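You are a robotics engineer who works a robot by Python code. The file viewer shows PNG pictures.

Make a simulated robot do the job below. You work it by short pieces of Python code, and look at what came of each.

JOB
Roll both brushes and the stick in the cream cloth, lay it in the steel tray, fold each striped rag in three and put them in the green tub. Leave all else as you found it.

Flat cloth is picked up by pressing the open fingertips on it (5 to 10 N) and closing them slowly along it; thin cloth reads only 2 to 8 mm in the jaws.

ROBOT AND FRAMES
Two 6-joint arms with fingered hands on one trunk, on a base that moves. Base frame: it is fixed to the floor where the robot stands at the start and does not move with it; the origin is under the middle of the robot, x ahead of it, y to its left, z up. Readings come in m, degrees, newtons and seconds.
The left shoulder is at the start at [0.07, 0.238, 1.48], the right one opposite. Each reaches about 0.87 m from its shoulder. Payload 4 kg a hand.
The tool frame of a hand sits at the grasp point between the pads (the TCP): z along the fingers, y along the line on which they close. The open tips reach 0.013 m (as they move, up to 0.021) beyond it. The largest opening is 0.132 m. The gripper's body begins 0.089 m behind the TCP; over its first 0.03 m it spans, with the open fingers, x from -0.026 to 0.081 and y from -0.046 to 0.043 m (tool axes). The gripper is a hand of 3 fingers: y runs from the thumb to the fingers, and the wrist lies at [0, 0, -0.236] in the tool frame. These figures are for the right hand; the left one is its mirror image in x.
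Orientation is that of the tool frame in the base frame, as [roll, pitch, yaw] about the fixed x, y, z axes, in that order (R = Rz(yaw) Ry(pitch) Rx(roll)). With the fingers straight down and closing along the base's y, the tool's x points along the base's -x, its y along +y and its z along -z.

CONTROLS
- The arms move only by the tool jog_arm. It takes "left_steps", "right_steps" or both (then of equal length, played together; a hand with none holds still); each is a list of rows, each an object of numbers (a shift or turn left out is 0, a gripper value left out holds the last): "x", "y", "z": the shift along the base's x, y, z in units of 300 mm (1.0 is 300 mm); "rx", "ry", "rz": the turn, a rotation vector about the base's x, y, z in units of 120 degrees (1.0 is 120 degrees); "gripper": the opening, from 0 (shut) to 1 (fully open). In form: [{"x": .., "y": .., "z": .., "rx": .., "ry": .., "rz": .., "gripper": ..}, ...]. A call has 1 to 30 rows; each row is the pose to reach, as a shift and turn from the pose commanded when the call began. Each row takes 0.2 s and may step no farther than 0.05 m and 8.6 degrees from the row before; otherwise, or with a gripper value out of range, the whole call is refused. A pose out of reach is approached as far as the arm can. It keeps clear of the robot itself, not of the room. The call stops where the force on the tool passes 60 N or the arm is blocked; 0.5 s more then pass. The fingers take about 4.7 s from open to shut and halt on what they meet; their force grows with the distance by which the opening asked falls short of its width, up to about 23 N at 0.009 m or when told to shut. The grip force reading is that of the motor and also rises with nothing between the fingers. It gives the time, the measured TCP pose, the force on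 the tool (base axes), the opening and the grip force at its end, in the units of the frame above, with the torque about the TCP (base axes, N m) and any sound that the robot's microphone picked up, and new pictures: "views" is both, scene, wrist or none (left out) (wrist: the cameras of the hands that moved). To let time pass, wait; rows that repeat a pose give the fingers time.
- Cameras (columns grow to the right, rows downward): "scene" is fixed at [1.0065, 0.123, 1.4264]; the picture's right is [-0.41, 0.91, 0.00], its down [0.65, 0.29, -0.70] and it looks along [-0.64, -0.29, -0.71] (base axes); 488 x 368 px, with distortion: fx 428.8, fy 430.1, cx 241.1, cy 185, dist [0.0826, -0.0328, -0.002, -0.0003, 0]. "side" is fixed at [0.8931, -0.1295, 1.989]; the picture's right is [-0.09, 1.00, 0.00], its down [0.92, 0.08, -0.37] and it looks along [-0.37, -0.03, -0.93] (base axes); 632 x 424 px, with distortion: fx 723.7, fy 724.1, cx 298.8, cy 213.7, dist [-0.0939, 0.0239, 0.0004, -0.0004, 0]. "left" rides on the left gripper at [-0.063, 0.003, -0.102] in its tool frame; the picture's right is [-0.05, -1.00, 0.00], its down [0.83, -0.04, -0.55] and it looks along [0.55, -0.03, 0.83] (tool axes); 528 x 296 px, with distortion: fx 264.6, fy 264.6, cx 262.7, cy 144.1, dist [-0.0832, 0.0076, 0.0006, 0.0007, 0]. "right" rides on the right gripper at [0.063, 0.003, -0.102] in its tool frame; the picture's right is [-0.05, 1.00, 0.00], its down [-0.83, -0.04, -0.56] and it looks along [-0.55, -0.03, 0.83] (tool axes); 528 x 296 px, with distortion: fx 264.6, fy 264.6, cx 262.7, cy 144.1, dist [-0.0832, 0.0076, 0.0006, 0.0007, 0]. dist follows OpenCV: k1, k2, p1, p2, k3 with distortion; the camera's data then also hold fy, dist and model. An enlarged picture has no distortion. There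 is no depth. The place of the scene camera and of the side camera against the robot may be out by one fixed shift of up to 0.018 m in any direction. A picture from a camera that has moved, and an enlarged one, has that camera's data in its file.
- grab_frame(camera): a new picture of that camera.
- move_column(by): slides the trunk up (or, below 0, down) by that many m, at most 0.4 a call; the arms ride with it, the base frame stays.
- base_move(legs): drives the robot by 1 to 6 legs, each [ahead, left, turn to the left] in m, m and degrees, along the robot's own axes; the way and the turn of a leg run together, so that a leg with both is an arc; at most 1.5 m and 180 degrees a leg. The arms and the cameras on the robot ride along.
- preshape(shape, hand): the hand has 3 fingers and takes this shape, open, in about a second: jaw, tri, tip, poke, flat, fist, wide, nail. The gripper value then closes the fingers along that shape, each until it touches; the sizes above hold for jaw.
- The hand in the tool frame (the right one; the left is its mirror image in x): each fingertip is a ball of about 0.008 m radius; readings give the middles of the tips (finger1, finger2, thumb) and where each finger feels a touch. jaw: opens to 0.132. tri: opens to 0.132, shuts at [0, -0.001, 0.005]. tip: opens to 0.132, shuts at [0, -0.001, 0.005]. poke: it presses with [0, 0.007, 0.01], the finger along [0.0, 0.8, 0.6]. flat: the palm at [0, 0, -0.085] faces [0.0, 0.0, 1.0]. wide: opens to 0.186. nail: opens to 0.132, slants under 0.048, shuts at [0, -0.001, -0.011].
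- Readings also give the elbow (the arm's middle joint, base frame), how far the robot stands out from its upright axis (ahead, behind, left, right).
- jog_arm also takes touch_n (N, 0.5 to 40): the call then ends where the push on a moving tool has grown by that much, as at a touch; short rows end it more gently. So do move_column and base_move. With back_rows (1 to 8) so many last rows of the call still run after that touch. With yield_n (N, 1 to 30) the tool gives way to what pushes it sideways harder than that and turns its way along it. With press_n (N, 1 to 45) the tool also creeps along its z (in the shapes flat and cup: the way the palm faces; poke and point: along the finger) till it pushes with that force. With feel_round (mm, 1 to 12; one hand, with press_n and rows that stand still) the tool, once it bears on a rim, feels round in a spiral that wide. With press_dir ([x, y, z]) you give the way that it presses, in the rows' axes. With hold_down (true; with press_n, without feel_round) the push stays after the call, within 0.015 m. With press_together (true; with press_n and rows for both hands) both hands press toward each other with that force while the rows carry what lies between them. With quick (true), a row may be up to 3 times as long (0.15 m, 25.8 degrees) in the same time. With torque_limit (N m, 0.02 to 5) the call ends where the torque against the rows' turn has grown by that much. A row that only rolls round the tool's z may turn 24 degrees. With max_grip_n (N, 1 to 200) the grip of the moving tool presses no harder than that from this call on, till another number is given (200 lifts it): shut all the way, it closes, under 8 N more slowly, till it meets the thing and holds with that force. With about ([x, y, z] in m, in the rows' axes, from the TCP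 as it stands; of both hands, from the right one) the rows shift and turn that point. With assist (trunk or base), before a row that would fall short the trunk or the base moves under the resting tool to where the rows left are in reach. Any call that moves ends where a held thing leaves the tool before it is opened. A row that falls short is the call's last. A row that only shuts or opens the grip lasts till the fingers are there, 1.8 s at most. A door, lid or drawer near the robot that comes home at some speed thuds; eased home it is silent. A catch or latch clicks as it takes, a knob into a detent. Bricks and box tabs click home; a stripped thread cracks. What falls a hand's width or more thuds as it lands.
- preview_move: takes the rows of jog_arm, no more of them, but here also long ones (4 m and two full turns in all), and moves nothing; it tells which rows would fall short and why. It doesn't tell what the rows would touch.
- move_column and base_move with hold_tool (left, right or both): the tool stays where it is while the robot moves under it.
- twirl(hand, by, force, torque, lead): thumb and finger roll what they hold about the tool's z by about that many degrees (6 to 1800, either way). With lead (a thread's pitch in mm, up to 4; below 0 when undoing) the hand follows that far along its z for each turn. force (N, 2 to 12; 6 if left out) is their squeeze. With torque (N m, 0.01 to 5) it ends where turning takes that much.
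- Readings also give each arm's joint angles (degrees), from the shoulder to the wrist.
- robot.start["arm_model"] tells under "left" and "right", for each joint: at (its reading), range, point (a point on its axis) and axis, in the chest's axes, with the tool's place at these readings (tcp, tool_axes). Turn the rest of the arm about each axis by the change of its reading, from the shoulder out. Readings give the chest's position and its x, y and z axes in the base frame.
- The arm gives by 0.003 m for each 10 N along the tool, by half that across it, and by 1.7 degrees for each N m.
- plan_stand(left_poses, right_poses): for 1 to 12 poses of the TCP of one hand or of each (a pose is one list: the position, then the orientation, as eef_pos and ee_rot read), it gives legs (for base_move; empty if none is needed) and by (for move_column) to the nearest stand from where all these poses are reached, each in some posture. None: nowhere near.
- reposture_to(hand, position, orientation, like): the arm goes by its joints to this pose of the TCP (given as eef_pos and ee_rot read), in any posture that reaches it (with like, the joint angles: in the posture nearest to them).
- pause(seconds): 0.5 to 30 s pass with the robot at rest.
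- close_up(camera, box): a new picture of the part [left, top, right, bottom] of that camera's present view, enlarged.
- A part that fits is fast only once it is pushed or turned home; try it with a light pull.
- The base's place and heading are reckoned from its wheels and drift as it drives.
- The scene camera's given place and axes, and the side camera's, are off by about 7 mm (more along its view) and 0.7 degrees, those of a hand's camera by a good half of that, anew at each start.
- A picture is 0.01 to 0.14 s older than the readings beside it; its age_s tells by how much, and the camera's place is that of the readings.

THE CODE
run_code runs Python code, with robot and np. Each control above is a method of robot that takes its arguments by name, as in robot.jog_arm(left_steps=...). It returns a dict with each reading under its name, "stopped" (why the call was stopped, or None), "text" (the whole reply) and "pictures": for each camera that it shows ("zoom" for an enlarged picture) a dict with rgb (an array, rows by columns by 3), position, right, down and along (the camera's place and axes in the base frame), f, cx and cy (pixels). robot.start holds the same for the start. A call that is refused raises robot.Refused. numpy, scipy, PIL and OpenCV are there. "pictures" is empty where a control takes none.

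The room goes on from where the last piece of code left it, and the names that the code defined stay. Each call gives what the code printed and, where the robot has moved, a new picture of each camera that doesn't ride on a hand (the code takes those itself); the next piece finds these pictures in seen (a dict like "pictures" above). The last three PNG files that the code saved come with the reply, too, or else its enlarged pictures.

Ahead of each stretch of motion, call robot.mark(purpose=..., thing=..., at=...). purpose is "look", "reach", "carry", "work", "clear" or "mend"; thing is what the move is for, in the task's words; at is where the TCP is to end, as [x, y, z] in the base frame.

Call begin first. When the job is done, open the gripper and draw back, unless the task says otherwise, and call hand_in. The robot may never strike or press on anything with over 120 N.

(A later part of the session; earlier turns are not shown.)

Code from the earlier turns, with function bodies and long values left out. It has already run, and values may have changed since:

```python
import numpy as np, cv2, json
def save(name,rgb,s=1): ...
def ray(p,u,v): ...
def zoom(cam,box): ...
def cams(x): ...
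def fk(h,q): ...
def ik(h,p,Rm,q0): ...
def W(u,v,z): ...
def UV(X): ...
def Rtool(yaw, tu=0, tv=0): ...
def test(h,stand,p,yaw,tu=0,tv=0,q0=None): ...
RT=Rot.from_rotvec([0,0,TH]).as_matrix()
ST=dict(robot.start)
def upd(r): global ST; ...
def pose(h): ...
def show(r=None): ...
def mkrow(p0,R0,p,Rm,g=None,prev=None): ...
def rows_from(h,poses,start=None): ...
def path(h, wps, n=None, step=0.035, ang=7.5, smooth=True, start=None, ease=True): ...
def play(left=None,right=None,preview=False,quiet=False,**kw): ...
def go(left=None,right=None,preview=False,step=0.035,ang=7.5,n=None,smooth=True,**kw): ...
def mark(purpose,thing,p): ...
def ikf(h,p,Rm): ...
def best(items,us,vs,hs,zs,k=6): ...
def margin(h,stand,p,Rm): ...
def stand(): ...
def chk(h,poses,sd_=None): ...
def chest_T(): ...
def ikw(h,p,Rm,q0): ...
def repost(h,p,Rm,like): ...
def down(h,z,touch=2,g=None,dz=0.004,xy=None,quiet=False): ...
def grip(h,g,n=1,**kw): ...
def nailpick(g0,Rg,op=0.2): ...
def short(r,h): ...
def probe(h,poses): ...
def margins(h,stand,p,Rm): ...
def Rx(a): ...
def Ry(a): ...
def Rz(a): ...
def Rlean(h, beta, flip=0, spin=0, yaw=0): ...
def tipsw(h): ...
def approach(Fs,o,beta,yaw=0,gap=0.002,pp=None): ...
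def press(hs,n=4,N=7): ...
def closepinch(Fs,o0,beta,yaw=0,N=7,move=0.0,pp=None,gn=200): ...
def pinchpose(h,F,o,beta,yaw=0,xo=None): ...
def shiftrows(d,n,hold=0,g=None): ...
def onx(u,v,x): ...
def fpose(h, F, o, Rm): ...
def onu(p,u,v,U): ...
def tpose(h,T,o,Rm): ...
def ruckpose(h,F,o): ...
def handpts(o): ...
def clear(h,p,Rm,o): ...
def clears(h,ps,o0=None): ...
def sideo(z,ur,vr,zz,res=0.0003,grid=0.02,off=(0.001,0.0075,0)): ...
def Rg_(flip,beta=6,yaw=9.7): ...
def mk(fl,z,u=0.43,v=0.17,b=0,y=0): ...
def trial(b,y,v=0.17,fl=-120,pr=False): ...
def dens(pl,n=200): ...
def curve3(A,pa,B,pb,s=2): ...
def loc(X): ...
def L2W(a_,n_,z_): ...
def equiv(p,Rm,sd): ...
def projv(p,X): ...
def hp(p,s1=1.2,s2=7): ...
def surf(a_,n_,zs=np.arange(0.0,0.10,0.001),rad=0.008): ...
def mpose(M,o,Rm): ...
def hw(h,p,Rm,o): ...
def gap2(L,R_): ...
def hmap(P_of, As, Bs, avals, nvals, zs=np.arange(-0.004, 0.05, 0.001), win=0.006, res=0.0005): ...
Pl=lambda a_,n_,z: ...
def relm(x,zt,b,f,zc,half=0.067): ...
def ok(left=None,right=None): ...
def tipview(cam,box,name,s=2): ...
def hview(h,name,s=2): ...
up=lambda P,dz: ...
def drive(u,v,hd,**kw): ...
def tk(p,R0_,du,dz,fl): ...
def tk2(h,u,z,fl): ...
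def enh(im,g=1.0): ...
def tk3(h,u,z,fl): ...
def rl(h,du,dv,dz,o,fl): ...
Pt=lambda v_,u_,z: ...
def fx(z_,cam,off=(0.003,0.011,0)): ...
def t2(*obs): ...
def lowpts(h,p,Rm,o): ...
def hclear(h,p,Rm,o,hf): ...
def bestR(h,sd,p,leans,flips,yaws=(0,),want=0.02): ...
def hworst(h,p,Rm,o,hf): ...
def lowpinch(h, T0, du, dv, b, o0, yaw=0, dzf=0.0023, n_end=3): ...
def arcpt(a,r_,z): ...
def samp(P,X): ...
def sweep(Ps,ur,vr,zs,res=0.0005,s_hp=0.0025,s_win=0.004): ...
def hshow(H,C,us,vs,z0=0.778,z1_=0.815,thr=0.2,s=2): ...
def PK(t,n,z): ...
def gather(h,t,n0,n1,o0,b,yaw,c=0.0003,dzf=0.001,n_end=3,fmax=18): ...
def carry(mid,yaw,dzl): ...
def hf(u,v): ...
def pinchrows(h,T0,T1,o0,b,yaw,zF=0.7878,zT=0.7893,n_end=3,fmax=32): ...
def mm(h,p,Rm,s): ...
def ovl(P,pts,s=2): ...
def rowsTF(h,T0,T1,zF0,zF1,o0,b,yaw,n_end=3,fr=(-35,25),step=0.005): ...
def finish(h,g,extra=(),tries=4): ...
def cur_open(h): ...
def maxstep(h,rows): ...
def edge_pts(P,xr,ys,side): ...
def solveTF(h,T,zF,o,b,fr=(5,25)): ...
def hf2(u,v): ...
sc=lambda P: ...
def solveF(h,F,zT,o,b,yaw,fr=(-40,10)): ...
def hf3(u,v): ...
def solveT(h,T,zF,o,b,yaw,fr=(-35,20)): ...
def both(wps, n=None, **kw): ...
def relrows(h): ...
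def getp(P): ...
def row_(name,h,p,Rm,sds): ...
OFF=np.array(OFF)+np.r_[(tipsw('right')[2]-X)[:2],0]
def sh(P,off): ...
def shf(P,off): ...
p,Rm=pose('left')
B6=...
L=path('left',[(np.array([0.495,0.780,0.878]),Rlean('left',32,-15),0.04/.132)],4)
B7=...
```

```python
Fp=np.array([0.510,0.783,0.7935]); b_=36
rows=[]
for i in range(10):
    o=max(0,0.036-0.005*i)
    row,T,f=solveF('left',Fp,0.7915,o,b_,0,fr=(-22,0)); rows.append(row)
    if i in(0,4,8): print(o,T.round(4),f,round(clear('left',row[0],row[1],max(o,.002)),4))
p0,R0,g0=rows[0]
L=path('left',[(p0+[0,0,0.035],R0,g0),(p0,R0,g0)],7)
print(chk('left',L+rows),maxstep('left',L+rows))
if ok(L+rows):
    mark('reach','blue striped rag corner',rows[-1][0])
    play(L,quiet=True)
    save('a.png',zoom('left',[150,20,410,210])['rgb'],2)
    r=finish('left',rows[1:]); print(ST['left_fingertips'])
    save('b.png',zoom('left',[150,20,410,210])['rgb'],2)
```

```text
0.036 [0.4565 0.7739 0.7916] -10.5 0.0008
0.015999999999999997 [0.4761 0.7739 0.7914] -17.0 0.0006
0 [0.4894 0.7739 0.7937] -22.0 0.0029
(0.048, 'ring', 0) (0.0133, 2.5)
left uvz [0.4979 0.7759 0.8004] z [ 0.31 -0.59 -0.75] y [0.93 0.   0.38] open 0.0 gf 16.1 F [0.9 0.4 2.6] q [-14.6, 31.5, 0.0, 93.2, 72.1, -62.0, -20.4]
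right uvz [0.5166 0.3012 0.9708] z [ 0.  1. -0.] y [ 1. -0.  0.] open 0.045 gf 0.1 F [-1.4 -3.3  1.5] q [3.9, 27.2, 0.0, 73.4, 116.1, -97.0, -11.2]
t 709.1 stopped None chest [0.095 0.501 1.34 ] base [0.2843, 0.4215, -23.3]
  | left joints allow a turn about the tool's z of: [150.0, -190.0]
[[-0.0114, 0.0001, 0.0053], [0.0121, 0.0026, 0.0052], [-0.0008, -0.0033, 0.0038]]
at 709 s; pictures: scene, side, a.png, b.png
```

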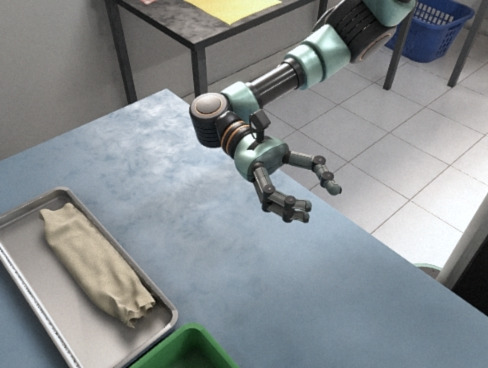

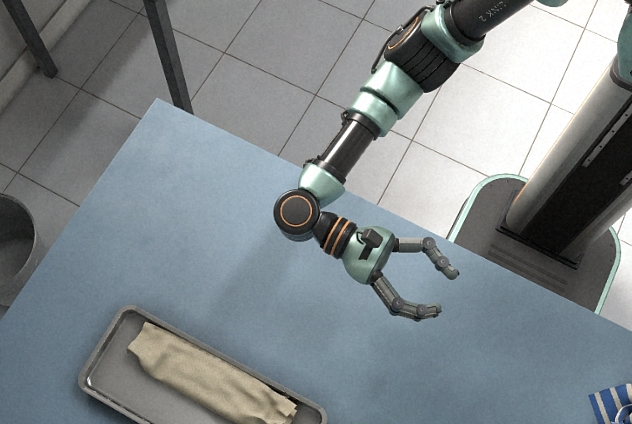

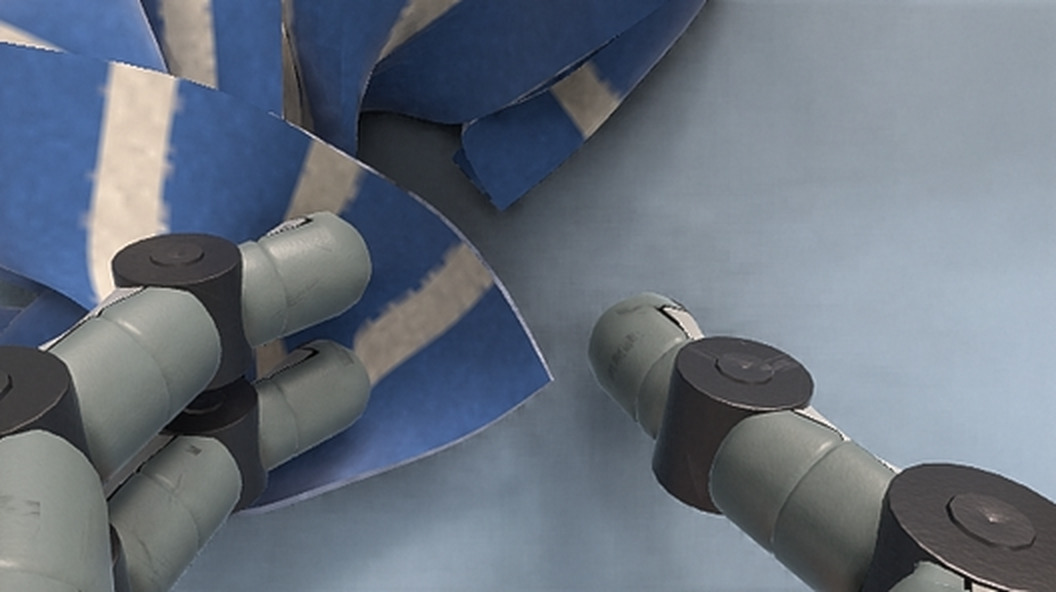

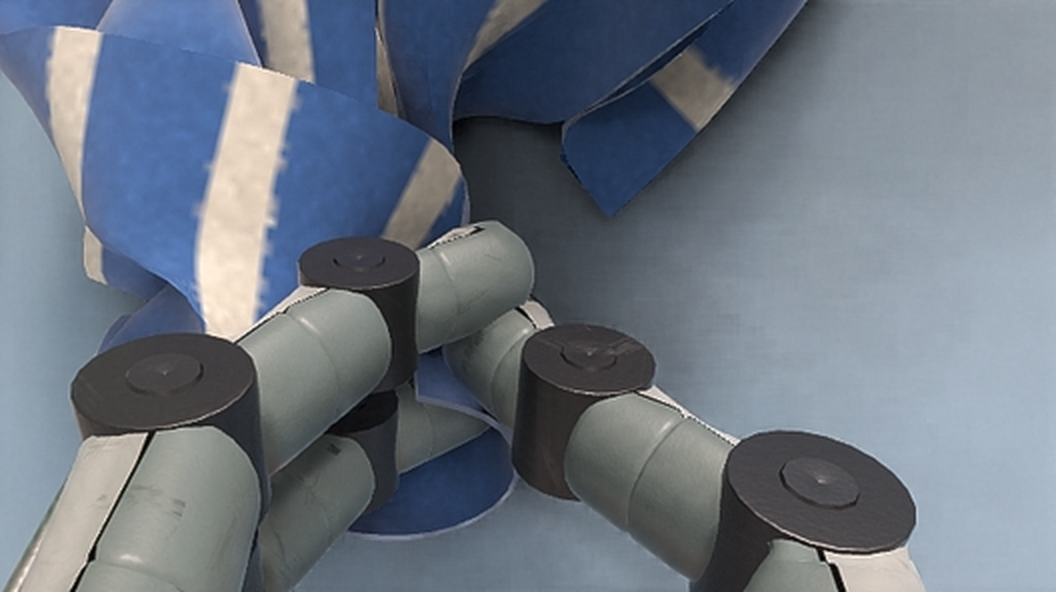

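```python
p,Rm=pose('left')
L=path('left',[(p+[0.005,0,0.03],Rlean('left',36,-18),0),(p+[0.02,-0.025,0.11],Rlean('left',42,-8),0)],10)
if ok(L):
    mark('carry','blue striped rag',[0.48,0.32,1.25])
    play(L); print(ST['left_fingertips'])
    save('a.png',zoom('left',[150,20,410,210])['rgb'],2)
```

```text
left uvz [0.5179 0.7515 0.9107] z [ 0.1  -0.67 -0.74] y [ 0.99 -0.01  0.14] open 0.0 gf 16.0 F [0.8 0.6 2.6] q [-3.0, 35.5, 0.0, 100.8, 76.8, -84.8, 2.6]
right uvz [0.5167 0.3012 0.9707] z [ 0.  1. -0.] y [ 1. -0.  0.] open 0.045 gf 0.0 F [-1.5 -3.5  1.5] q [3.8, 27.2, 0.0, 73.5, 116.1, -97.0, -11.2]
t 711.5 stopped None chest [0.095 0.501 1.34 ] base [0.2843, 0.4215, -23.3]
  | left joints allow a turn about the tool's z of: [170.0, -170.0]
[[-0.0114, 0.0001, 0.0053], [0.0121, 0.0026, 0.0052], [-0.0008, -0.0033, 0.0038]]
at 712 s; pictures: scene, side, a.png
```

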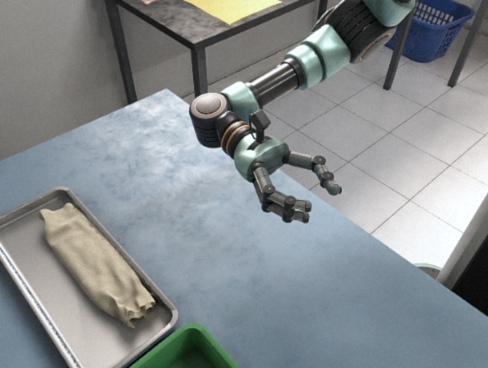

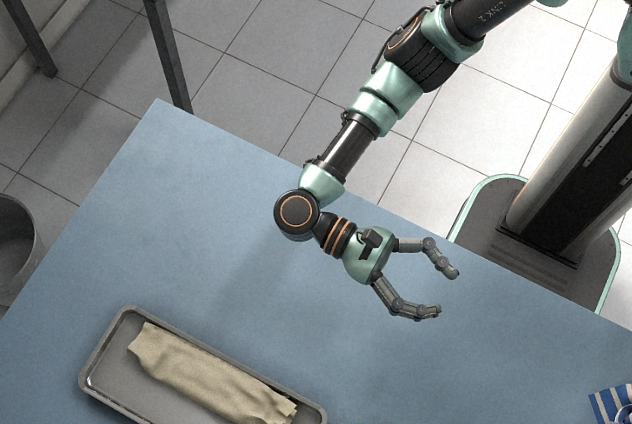

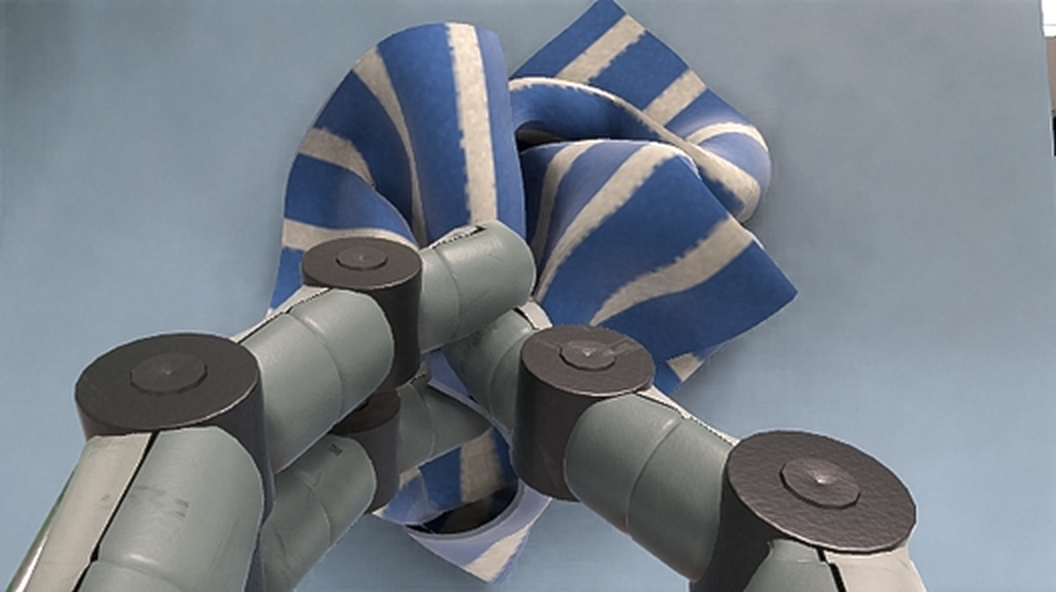

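```python
L=path('left',[(np.array([0.525,0.70,1.08]),Rlean('left',55,-8),0),(np.array([0.53,0.60,1.25]),Rlean('left',70,-10),0)],20)
print(chk('left',L),maxstep('left',L))
if ok(L):
    play(L); print(ST['left_fingertips'])
    save('a.png',zoom('left',[150,20,410,210])['rgb'],2); hview('right','b.png')
```

```text
(0.027, 'ring', 12) (0.0197, 1.51)
left uvz [0.5302 0.6002 1.2501] z [ 0.06 -0.94 -0.34] y [0.98 0.   0.17] open 0.0 gf 16.0 F [1.9 0.8 3.3] q [25.5, 27.0, 0.0, 121.9, 99.4, -90.5, 45.9]
right uvz [0.5165 0.301  0.9707] z [ 0.  1. -0.] y [ 1. -0.  0.] open 0.045 gf 0.1 F [-1.6 -3.4  1.3] q [3.7, 27.3, 0.0, 73.6, 116.2, -97.0, -11.2]
t 716.3 stopped None chest [0.096 0.501 1.34 ] base [0.2843, 0.4215, -23.3]
  | left joints allow a turn about the tool's z of: [210.0, -120.0]
[[-0.0114, 0.0001, 0.0053], [0.0121, 0.0026, 0.0052], [-0.0005, -0.0017, 0.0028]]
at 717 s; pictures: scene, side, a.png, b.png
```

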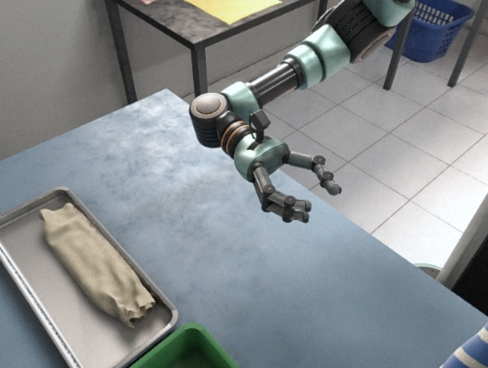

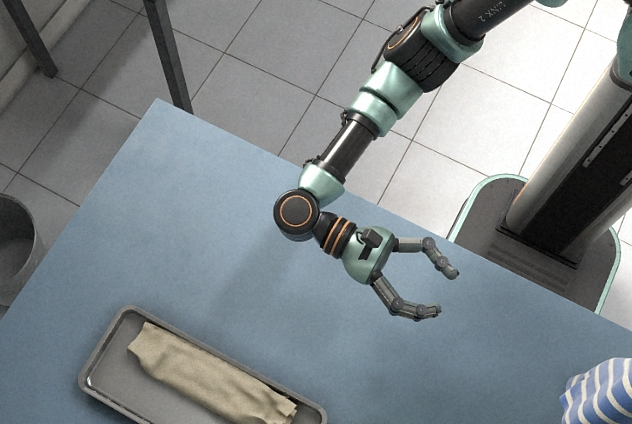

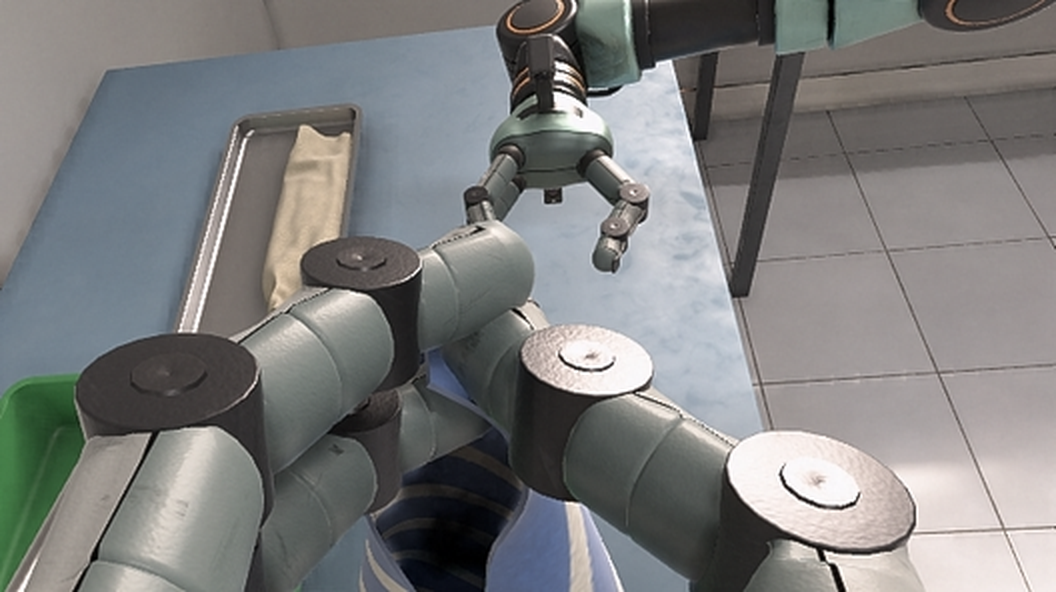

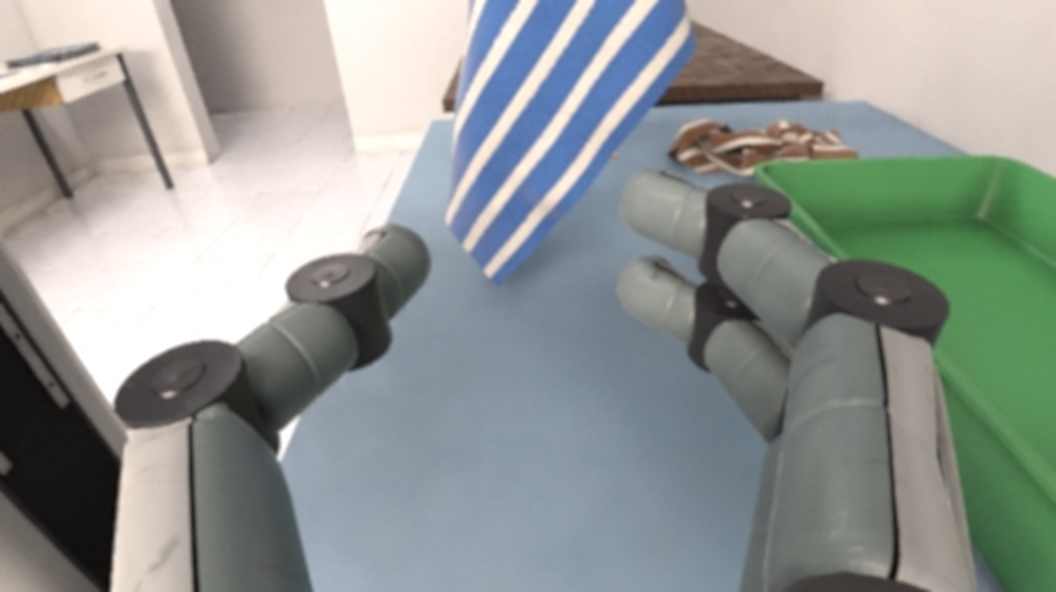

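```python
C0=robot.grab_frame(camera='right')['pictures']['right']
o,w=ray(C0,497/2,286/2); o=UV(o); w=RT.T@w
for v in (0.52,0.56,0.6,0.64): print((o+w*(v-o[1])/w[1]).round(3))
drive(0.06,0.27,0)
robot.pause(seconds=0.5)
Hc=zoom('scene',[260,100,488,368]); Hs=zoom('side',[380,180,632,424])
save('a.png',Hc['rgb'],2); save('b.png',Hs['rgb'],2); C1=hview('right','c.png')
```

```text
[0.488 0.52  0.821]
[0.484 0.56  0.795]
[0.48  0.6   0.768]
[0.477 0.64  0.742]
left uvz [0.495  0.3651 1.25  ] z [ 0.06 -0.94 -0.34] y [0.98 0.   0.17] open 0.0 gf 15.8 F [2.3 1.  3.6] q [25.4, 27.2, 0.0, 121.9, 99.5, -90.4, 45.9]
right uvz [0.4808 0.0659 0.9705] z [ 0.01  1.   -0.  ] y [ 1.   -0.01  0.  ] open 0.045 gf 0.2 F [-1.8 -3.5  1.3] q [3.7, 27.3, 0.0, 73.6, 116.2, -97.0, -11.2]
t 721.9 stopped None chest [0.06  0.266 1.34 ] base [0.1566, 0.2242, -23.3]
at 723 s; pictures: scene, side, a.png, b.png, c.png
```

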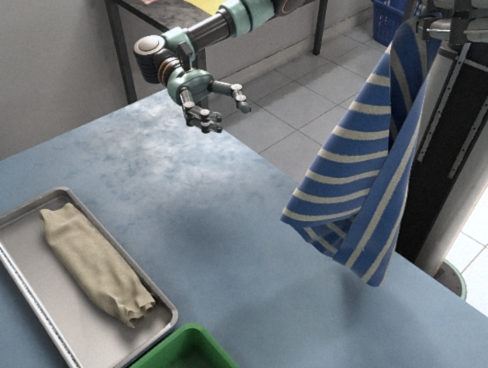

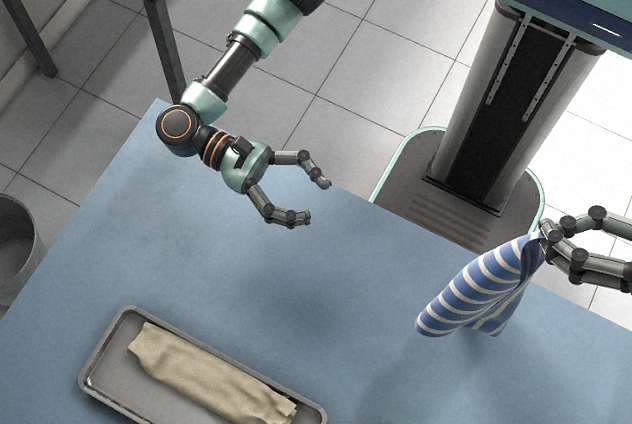

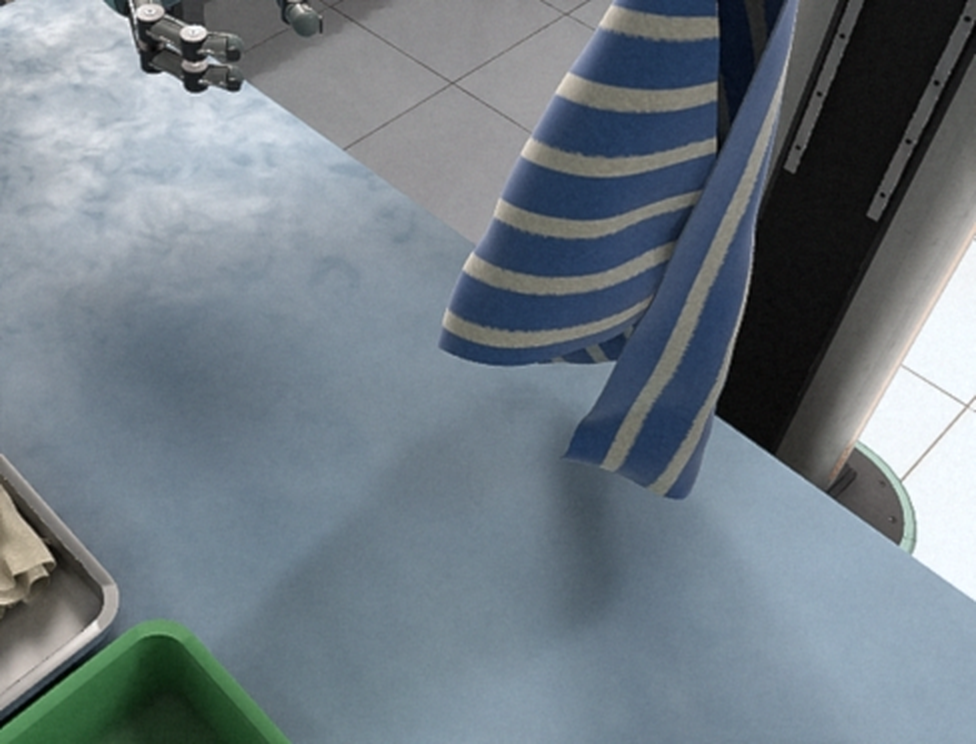

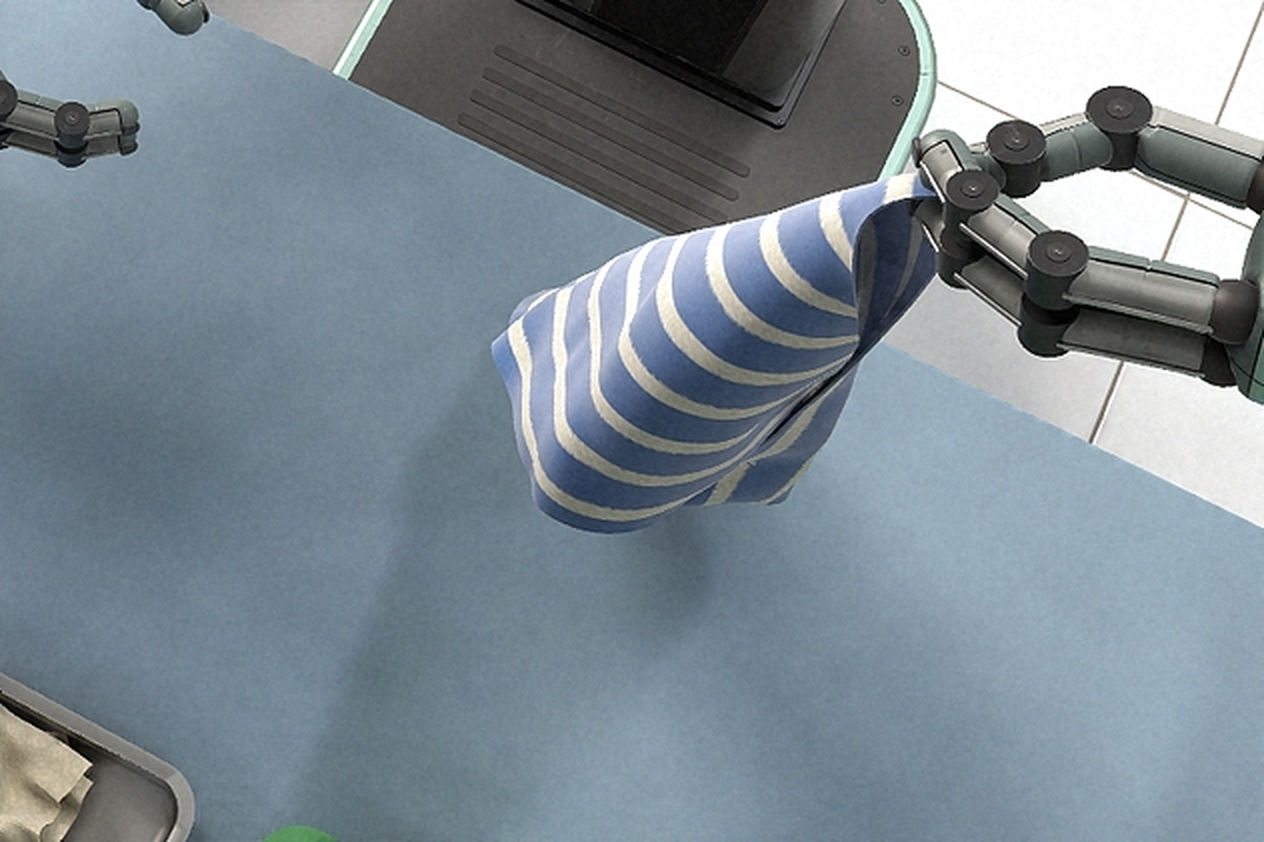

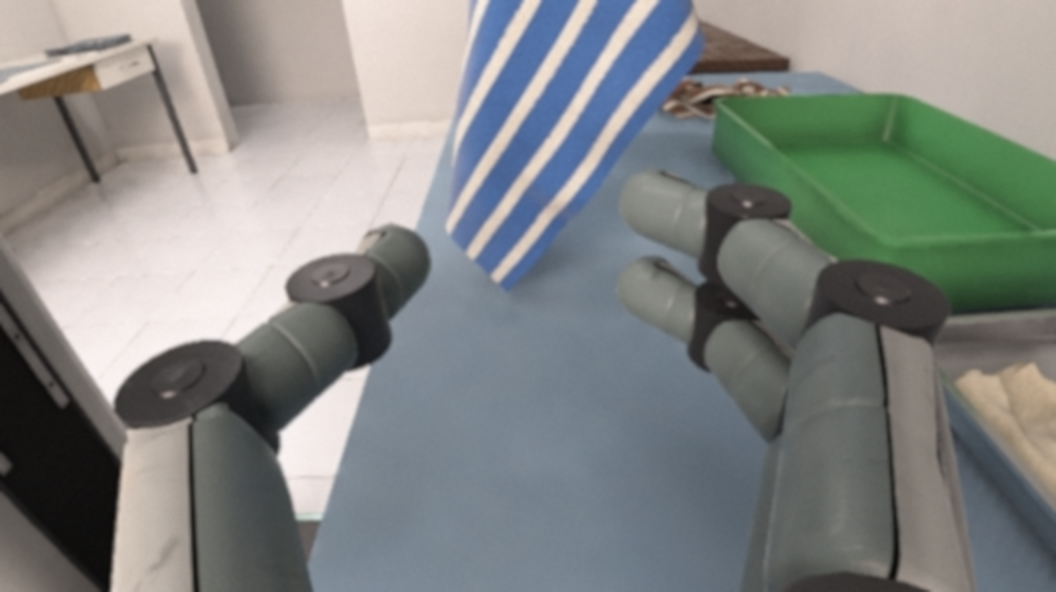

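```python
import time
for k in range(3):
    a=robot.grab_frame(camera='scene'); 
    if k: print(np.abs(a['pictures']['scene']['rgb'].astype(int)-prev).max(axis=2).__gt__(40).sum())
    prev=a['pictures']['scene']['rgb'].astype(int); time.sleep(1.0)
Hc=zoom('scene',[260,0,488,310]); Hs=zoom('side',[390,200,580,360])
save('a.png',Hc['rgb'],2); save('b.png',Hs['rgb'],2); C1=hview('right','c.png')
```

```text
1639
2000
at 729 s; pictures: a.png, b.png, c.png
```

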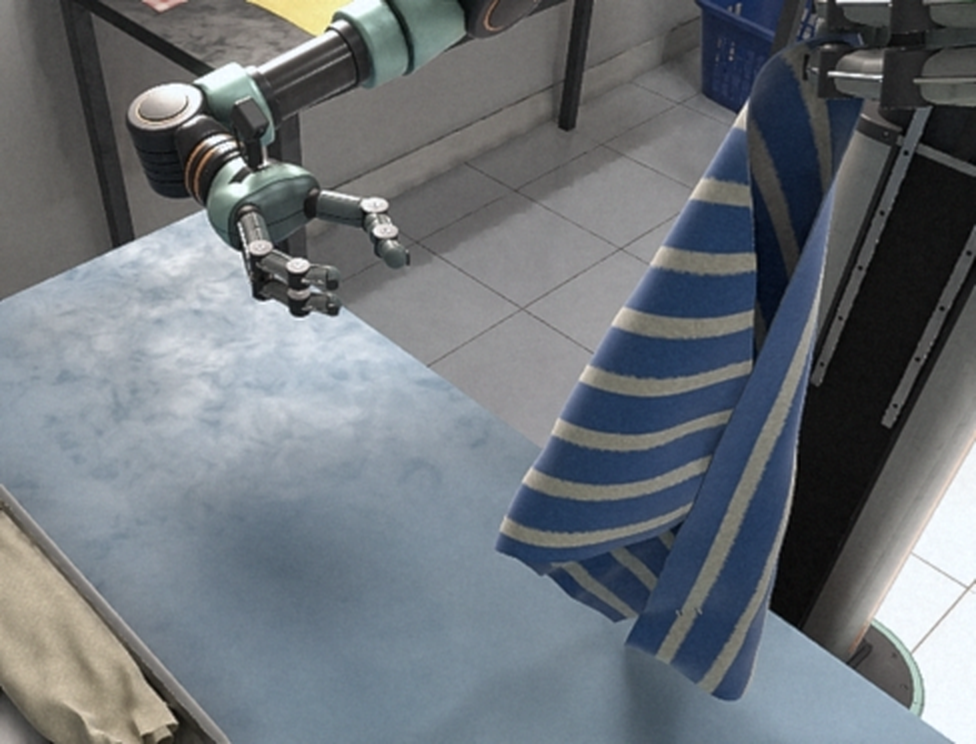

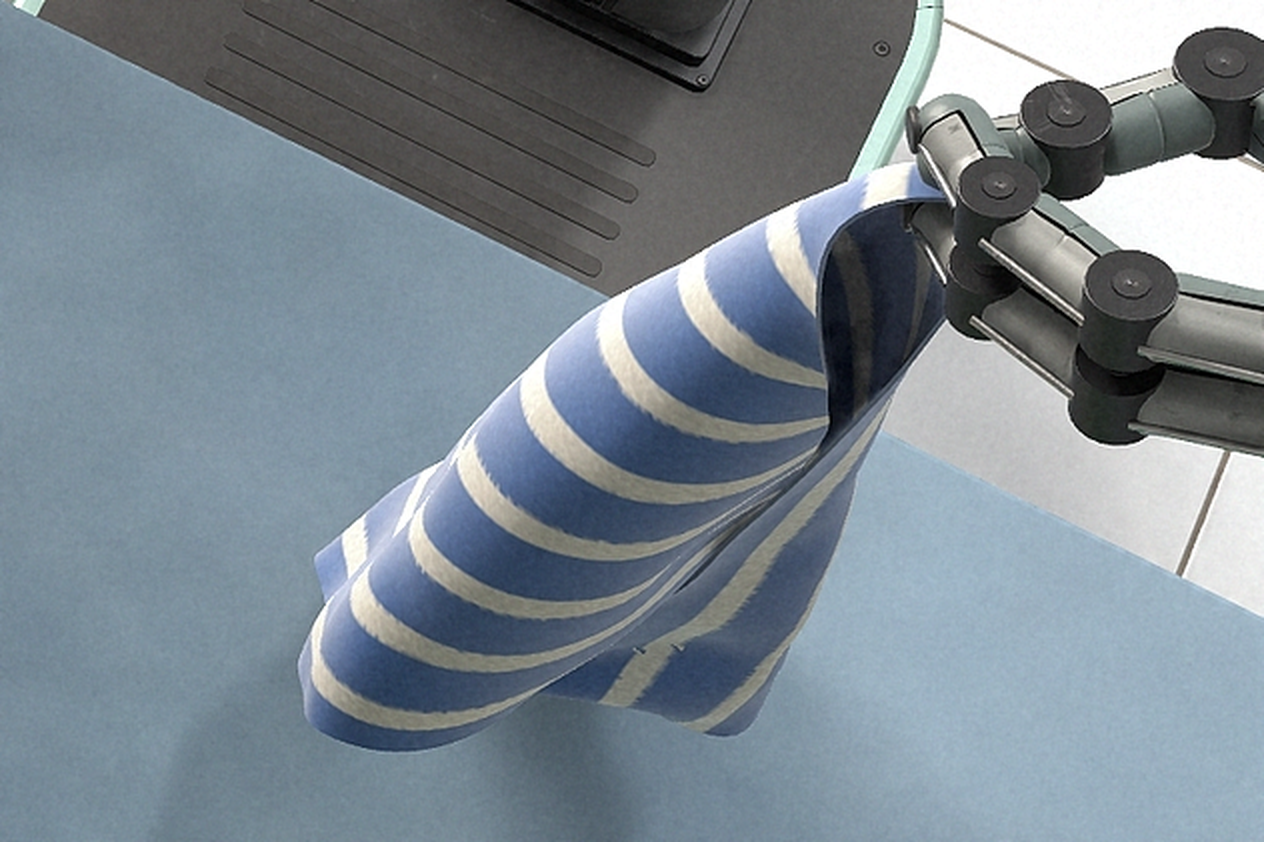

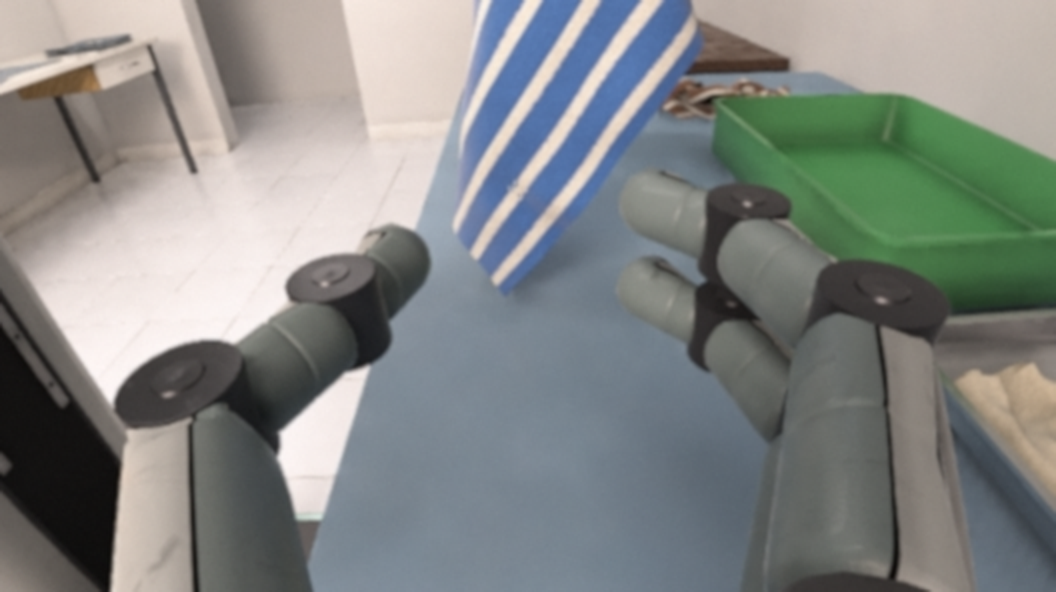

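```python
Fc,Fs=fx(Hc,'scene',OFF),fx(Hs,'side',OFF)
print('C3',t2((Fs,315,558),(C1,505,294)),t2((Fc,618,622),(C1,505,294)))
print('mark1',t2((Fc,680,613),(Fs,639,651)),'mark2',t2((Fc,699,610),(Fs,678,647)))
print('stripe end',t2((Fc,663,662),(Fs,615,706)),'stripe2 end',t2((Fc,705,690),(Fs,700,731)))
print('C2',curve3(Fc,[(626,643)],Fs,[(600,703),(540,692),(480,680)]))
print('far lobe',t2((Fc,497,547),(C1,704,45)))
print('tips',tipsw('left'))
save('a.png',ovl(Fs,tipsw('left')))
```

```text
C3 (array([0.4751, 0.3018, 0.796 ]), array([0.0188, 0.0188])) (array([0.4567, 0.3233, 0.7881]), array([0.0009, 0.0009]))
mark1 (array([0.5145, 0.3881, 0.9212]), array([0.0001, 0.0001])) mark2 (array([0.5109, 0.3964, 0.9294]), array([0.0001, 0.0001]))
stripe end (array([0.5216, 0.392 , 0.8828]), array([0.0013, 0.0013])) stripe2 end (array([0.5139, 0.4182, 0.875 ]), array([0.0011, 0.0011]))
C2 [[0.52824706 0.36806534 0.8823     0.        ]]
far lobe (array([0.5922, 0.3122, 0.9759]), array([0.0003, 0.0003]))
tips [[0.49353709 0.35615649 1.25876259]
 [0.49984788 0.36433361 1.23750656]
 [0.49340231 0.36225268 1.249217  ]]
at 729 s; pictures: a.png
```

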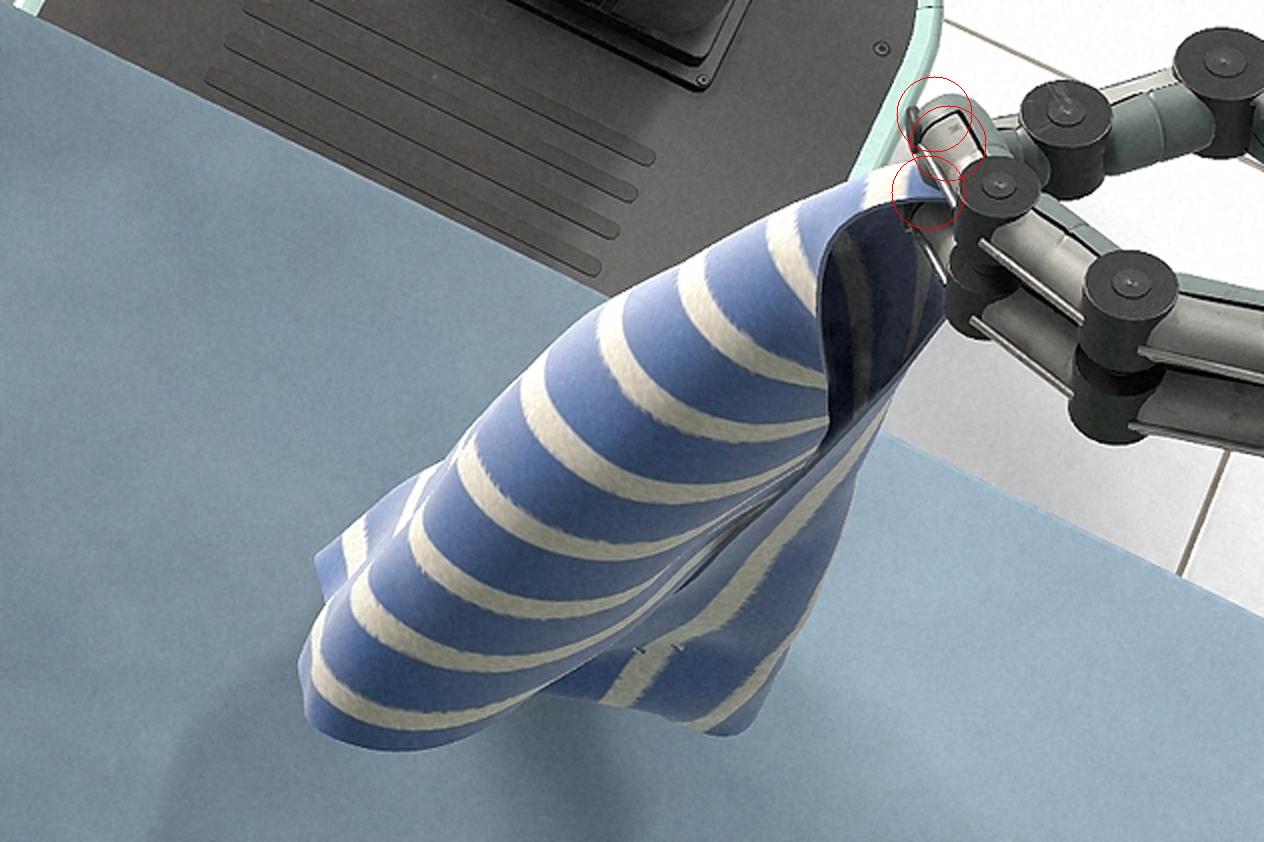

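```python
s=stand()
for b in (50,60,70,80):
    print(b,[mm('left',[0.495,0.365,1.25],Rlean('left',b,f),s) for f in (-30,-50,-70,-90,-120)])
L=path('left',[(np.array([0.495,0.36,1.25]),Rlean('left',70,-80),0)],14)
print(chk('left',L),maxstep('left',L))
def looks():
    global Hc,Hs,C1,Fc,Fs
    Hc=zoom('scene',[260,0,488,310]); Hs=zoom('side',[370,190,590,380]); C1=robot.grab_frame(camera='right')['pictures']['right']
    Fc,Fs=fx(Hc,'scene',OFF),fx(Hs,'side',OFF)
    save('a.png',Hc['rgb'],2); save('b.png',Hs['rgb'],2); save('c.png',C1['rgb'],2)
if ok(L):
    mark('work','blue striped rag',L[-1][0])
    play(L); time.sleep(2.0); looks()
```

```text
50 ['  14r', '   2e', ' -15r', '  -9r', '  12r']
60 ['  16r', '   6r', '   2r', '   3r', '  14r']
70 ['  20r', '  13r', '   9r', '  10r', '  19r']
80 ['  30r', '  25r', '  23r', '  24r', '  29r']
(0.01, 'ring', 12) (0.0004, 5.38)
left uvz [0.4954 0.3616 1.2494] z [ 0.34 -0.94 -0.06] y [0.17 0.   0.98] open 0.0 gf 16.3 F [3.  0.1 3.7] q [4.5, 37.8, 0.0, 133.4, 100.5, -53.8, -29.0]
right uvz [0.4812 0.0674 0.9707] z [ 0.01  1.   -0.  ] y [ 1.   -0.01  0.  ] open 0.045 gf 0.1 F [-1.7 -3.6  1.3] q [3.8, 27.2, 0.0, 73.5, 116.1, -97.0, -11.2]
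t 732.5 stopped None chest [0.06  0.268 1.34 ] base [0.1566, 0.2242, -23.3]
  | left joints allow a turn about the tool's z of: [140.0, -200.0]
at 735 s; pictures: scene, side, a.png, b.png, c.png
```

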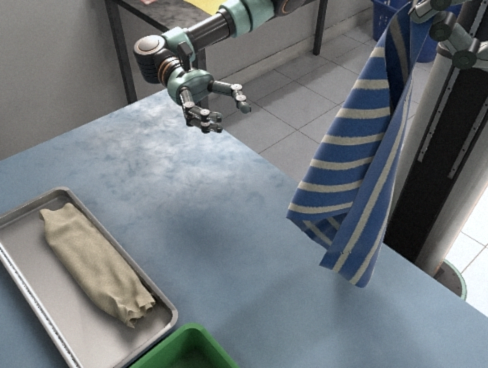

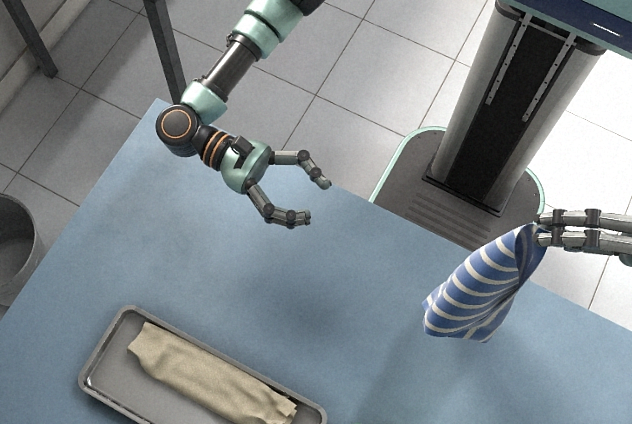

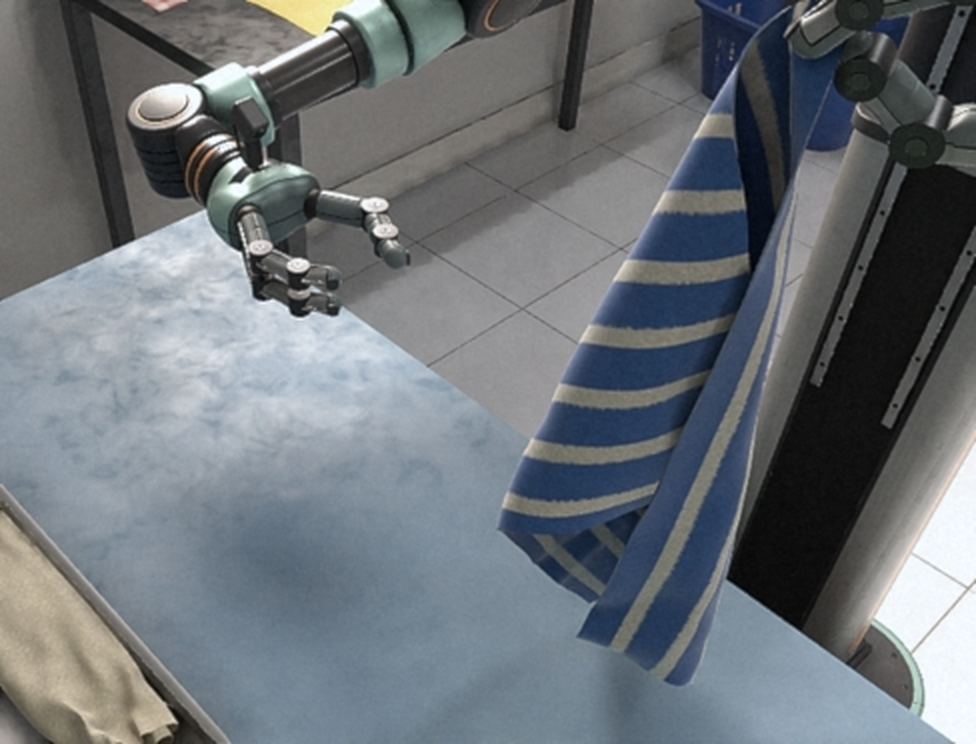

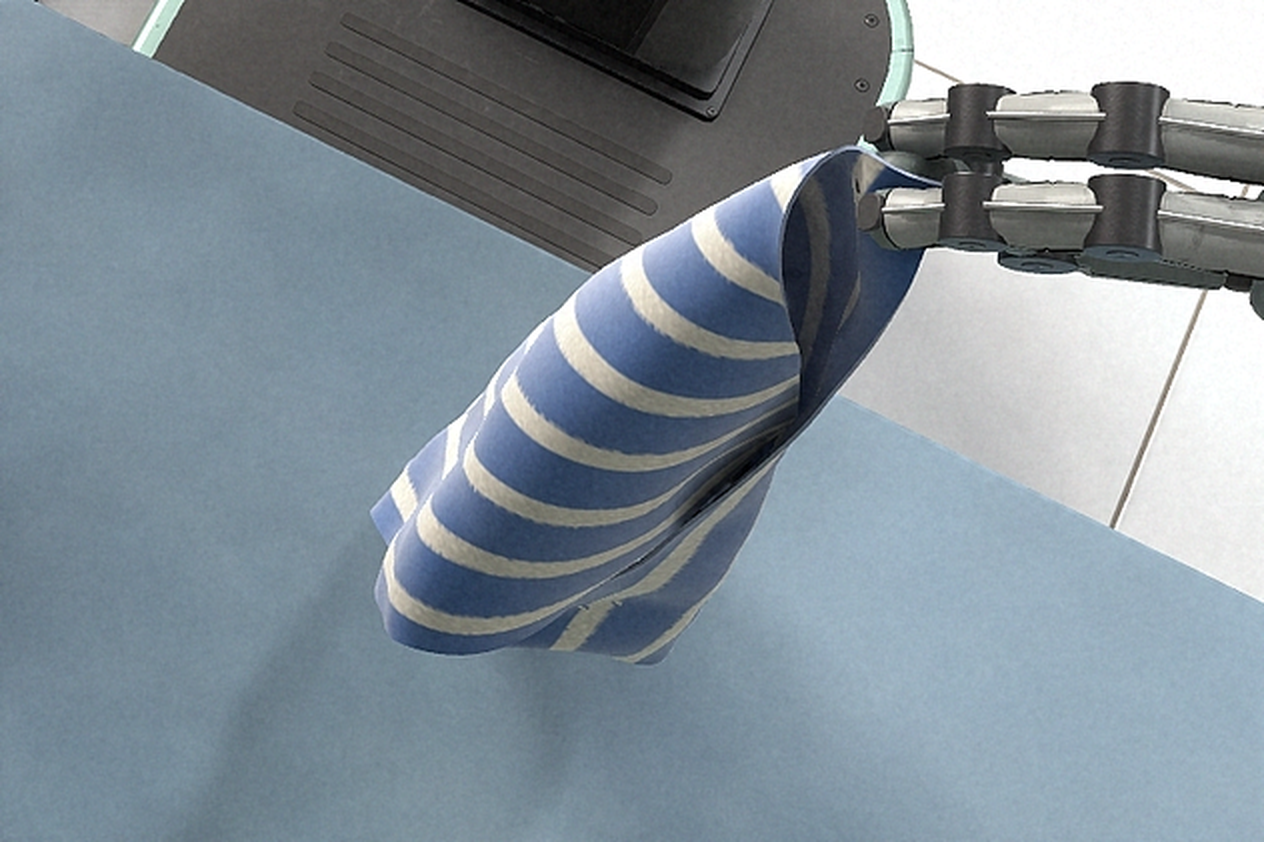

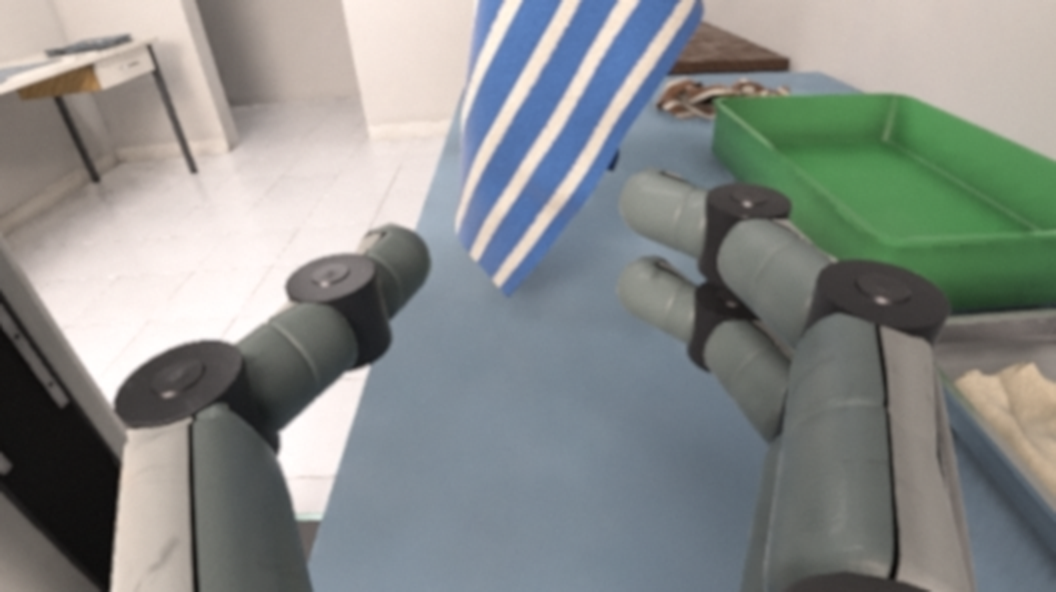

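```python
print('C2',t2((Fc,577,638),(C1,614,168)),'stripe',t2((Fc,616,651),(Fs,565,650)),'s2',t2((Fc,655,676),(Fs,622,660)))
print('C3',t2((Fc,590,603),(C1,509,296)),'lobe',t2((Fc,499,528),(C1,704,15)))
s=stand()
for u in (0.42,0.46,0.495):
  for v in (0.30,0.36):
    print('L',u,v,[mm('left',[u,v,1.25],Rlean('left',b,-80),s) for b in (80,90,100,110,120)])
for u,v in [(0.46,0.28),(0.50,0.28),(0.50,0.34),(0.535,0.34)]:
  for b in (75,90):
    print('R',u,v,b,[mm('right',[u,v,0.91],Rz(y)@Rlean('right',b,0),s) for y in (-10,0,10,20,30)])
```

```text
C2 (array([0.5462, 0.3464, 0.8833]), array([0.0016, 0.0016])) stripe (array([0.54  , 0.3704, 0.8891]), array([0.0015, 0.0015])) s2 (array([0.5281, 0.3919, 0.8741]), array([0.0004, 0.0004]))
C3 (array([0.4631, 0.3031, 0.7986]), array([0.0032, 0.0032])) lobe (array([0.5914, 0.3128, 0.9927]), array([0.001, 0.001]))
L 0.42 0.3 ['   8r', '  18r', '  33r', '  53r', '  22w']
L 0.42 0.36 ['  -1r', '  11r', '  28r', '  50r', '  33w']
L 0.46 0.3 ['  18r', '  32r', '  52r', '  52w', '  17w']
L 0.46 0.36 ['  11r', '  27r', '  49r', '  62w', '  20w']
L 0.495 0.3 ['  29r', '  48r', '  74r', '  46w', '  12w']
L 0.495 0.36 ['  24r', '  44r', '  72r', '  50w', '   9w']
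R 0.46 0.28 75 ['  33a', '  42a', '  42a', '  36a', '   8w']
R 0.46 0.28 90 ['  47a', '  53a', '  52a', '  32w', '   6f']
R 0.5 0.28 75 ['  38a', '  45a', '  45a', '  42w', '  18f']
R 0.5 0.28 90 ['  50a', '  55a', '  33f', '   5f', ' -24f']
R 0.5 0.34 75 [' -27a', ' -13a', '  -7a', '   3a', '  10f']
R 0.5 0.34 90 ['  -4a', '   6a', '  11a', '  -0f', ' -30f']
R 0.535 0.34 75 [' -18a', '  -5a', '   8a', '  13f', ' -18f']
R 0.535 0.34 90 ['   2a', '  12a', '   4f', ' -26f', ' -57f']
at 735 s; pictures: none, as the robot has not moved
```

```python
L=path('left',[(np.array([0.465,0.30,1.255]),Rlean('left',112,-80),0)],16)
print(chk('left',L),maxstep('left',L))
def looks():
    global Hc,Hs,C1,Fc,Fs
    Hc=zoom('scene',[200,0,450,310]); Hs=zoom('side',[320,150,540,350]); C1=robot.grab_frame(camera='right')['pictures']['right']
    Fc,Fs=fx(Hc,'scene',OFF),fx(Hs,'side',OFF)
    save('a.png',Hc['rgb'],2); save('b.png',Hs['rgb'],2); save('c.png',C1['rgb'],2)
if ok(L):
    mark('work','blue striped rag',L[-1][0])
    play(L); time.sleep(2.0); looks()
```

```text
(0.012, 'ring', 0) (0.0046, 2.8)
left uvz [0.4645 0.2995 1.2553] z [-0.37 -0.93  0.06] y [ 0.17 -0.01  0.99] open 0.0 gf 16.1 F [2.1 0.9 3.8] q [25.0, 2.5, 0.0, 105.3, 109.5, -103.9, -38.0]
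right uvz [0.4811 0.0669 0.9706] z [ 0.01  1.   -0.  ] y [ 1.   -0.01  0.  ] open 0.045 gf 0.1 F [-1.7 -3.6  1.2] q [3.7, 27.3, 0.0, 73.6, 116.2, -97.0, -11.2]
t 742.2 stopped None chest [0.061 0.267 1.34 ] base [0.1566, 0.2242, -23.3]
  | left joints allow a turn about the tool's z of: [130.0, -210.0]
at 744 s; pictures: scene, side, a.png, b.png, c.png
```

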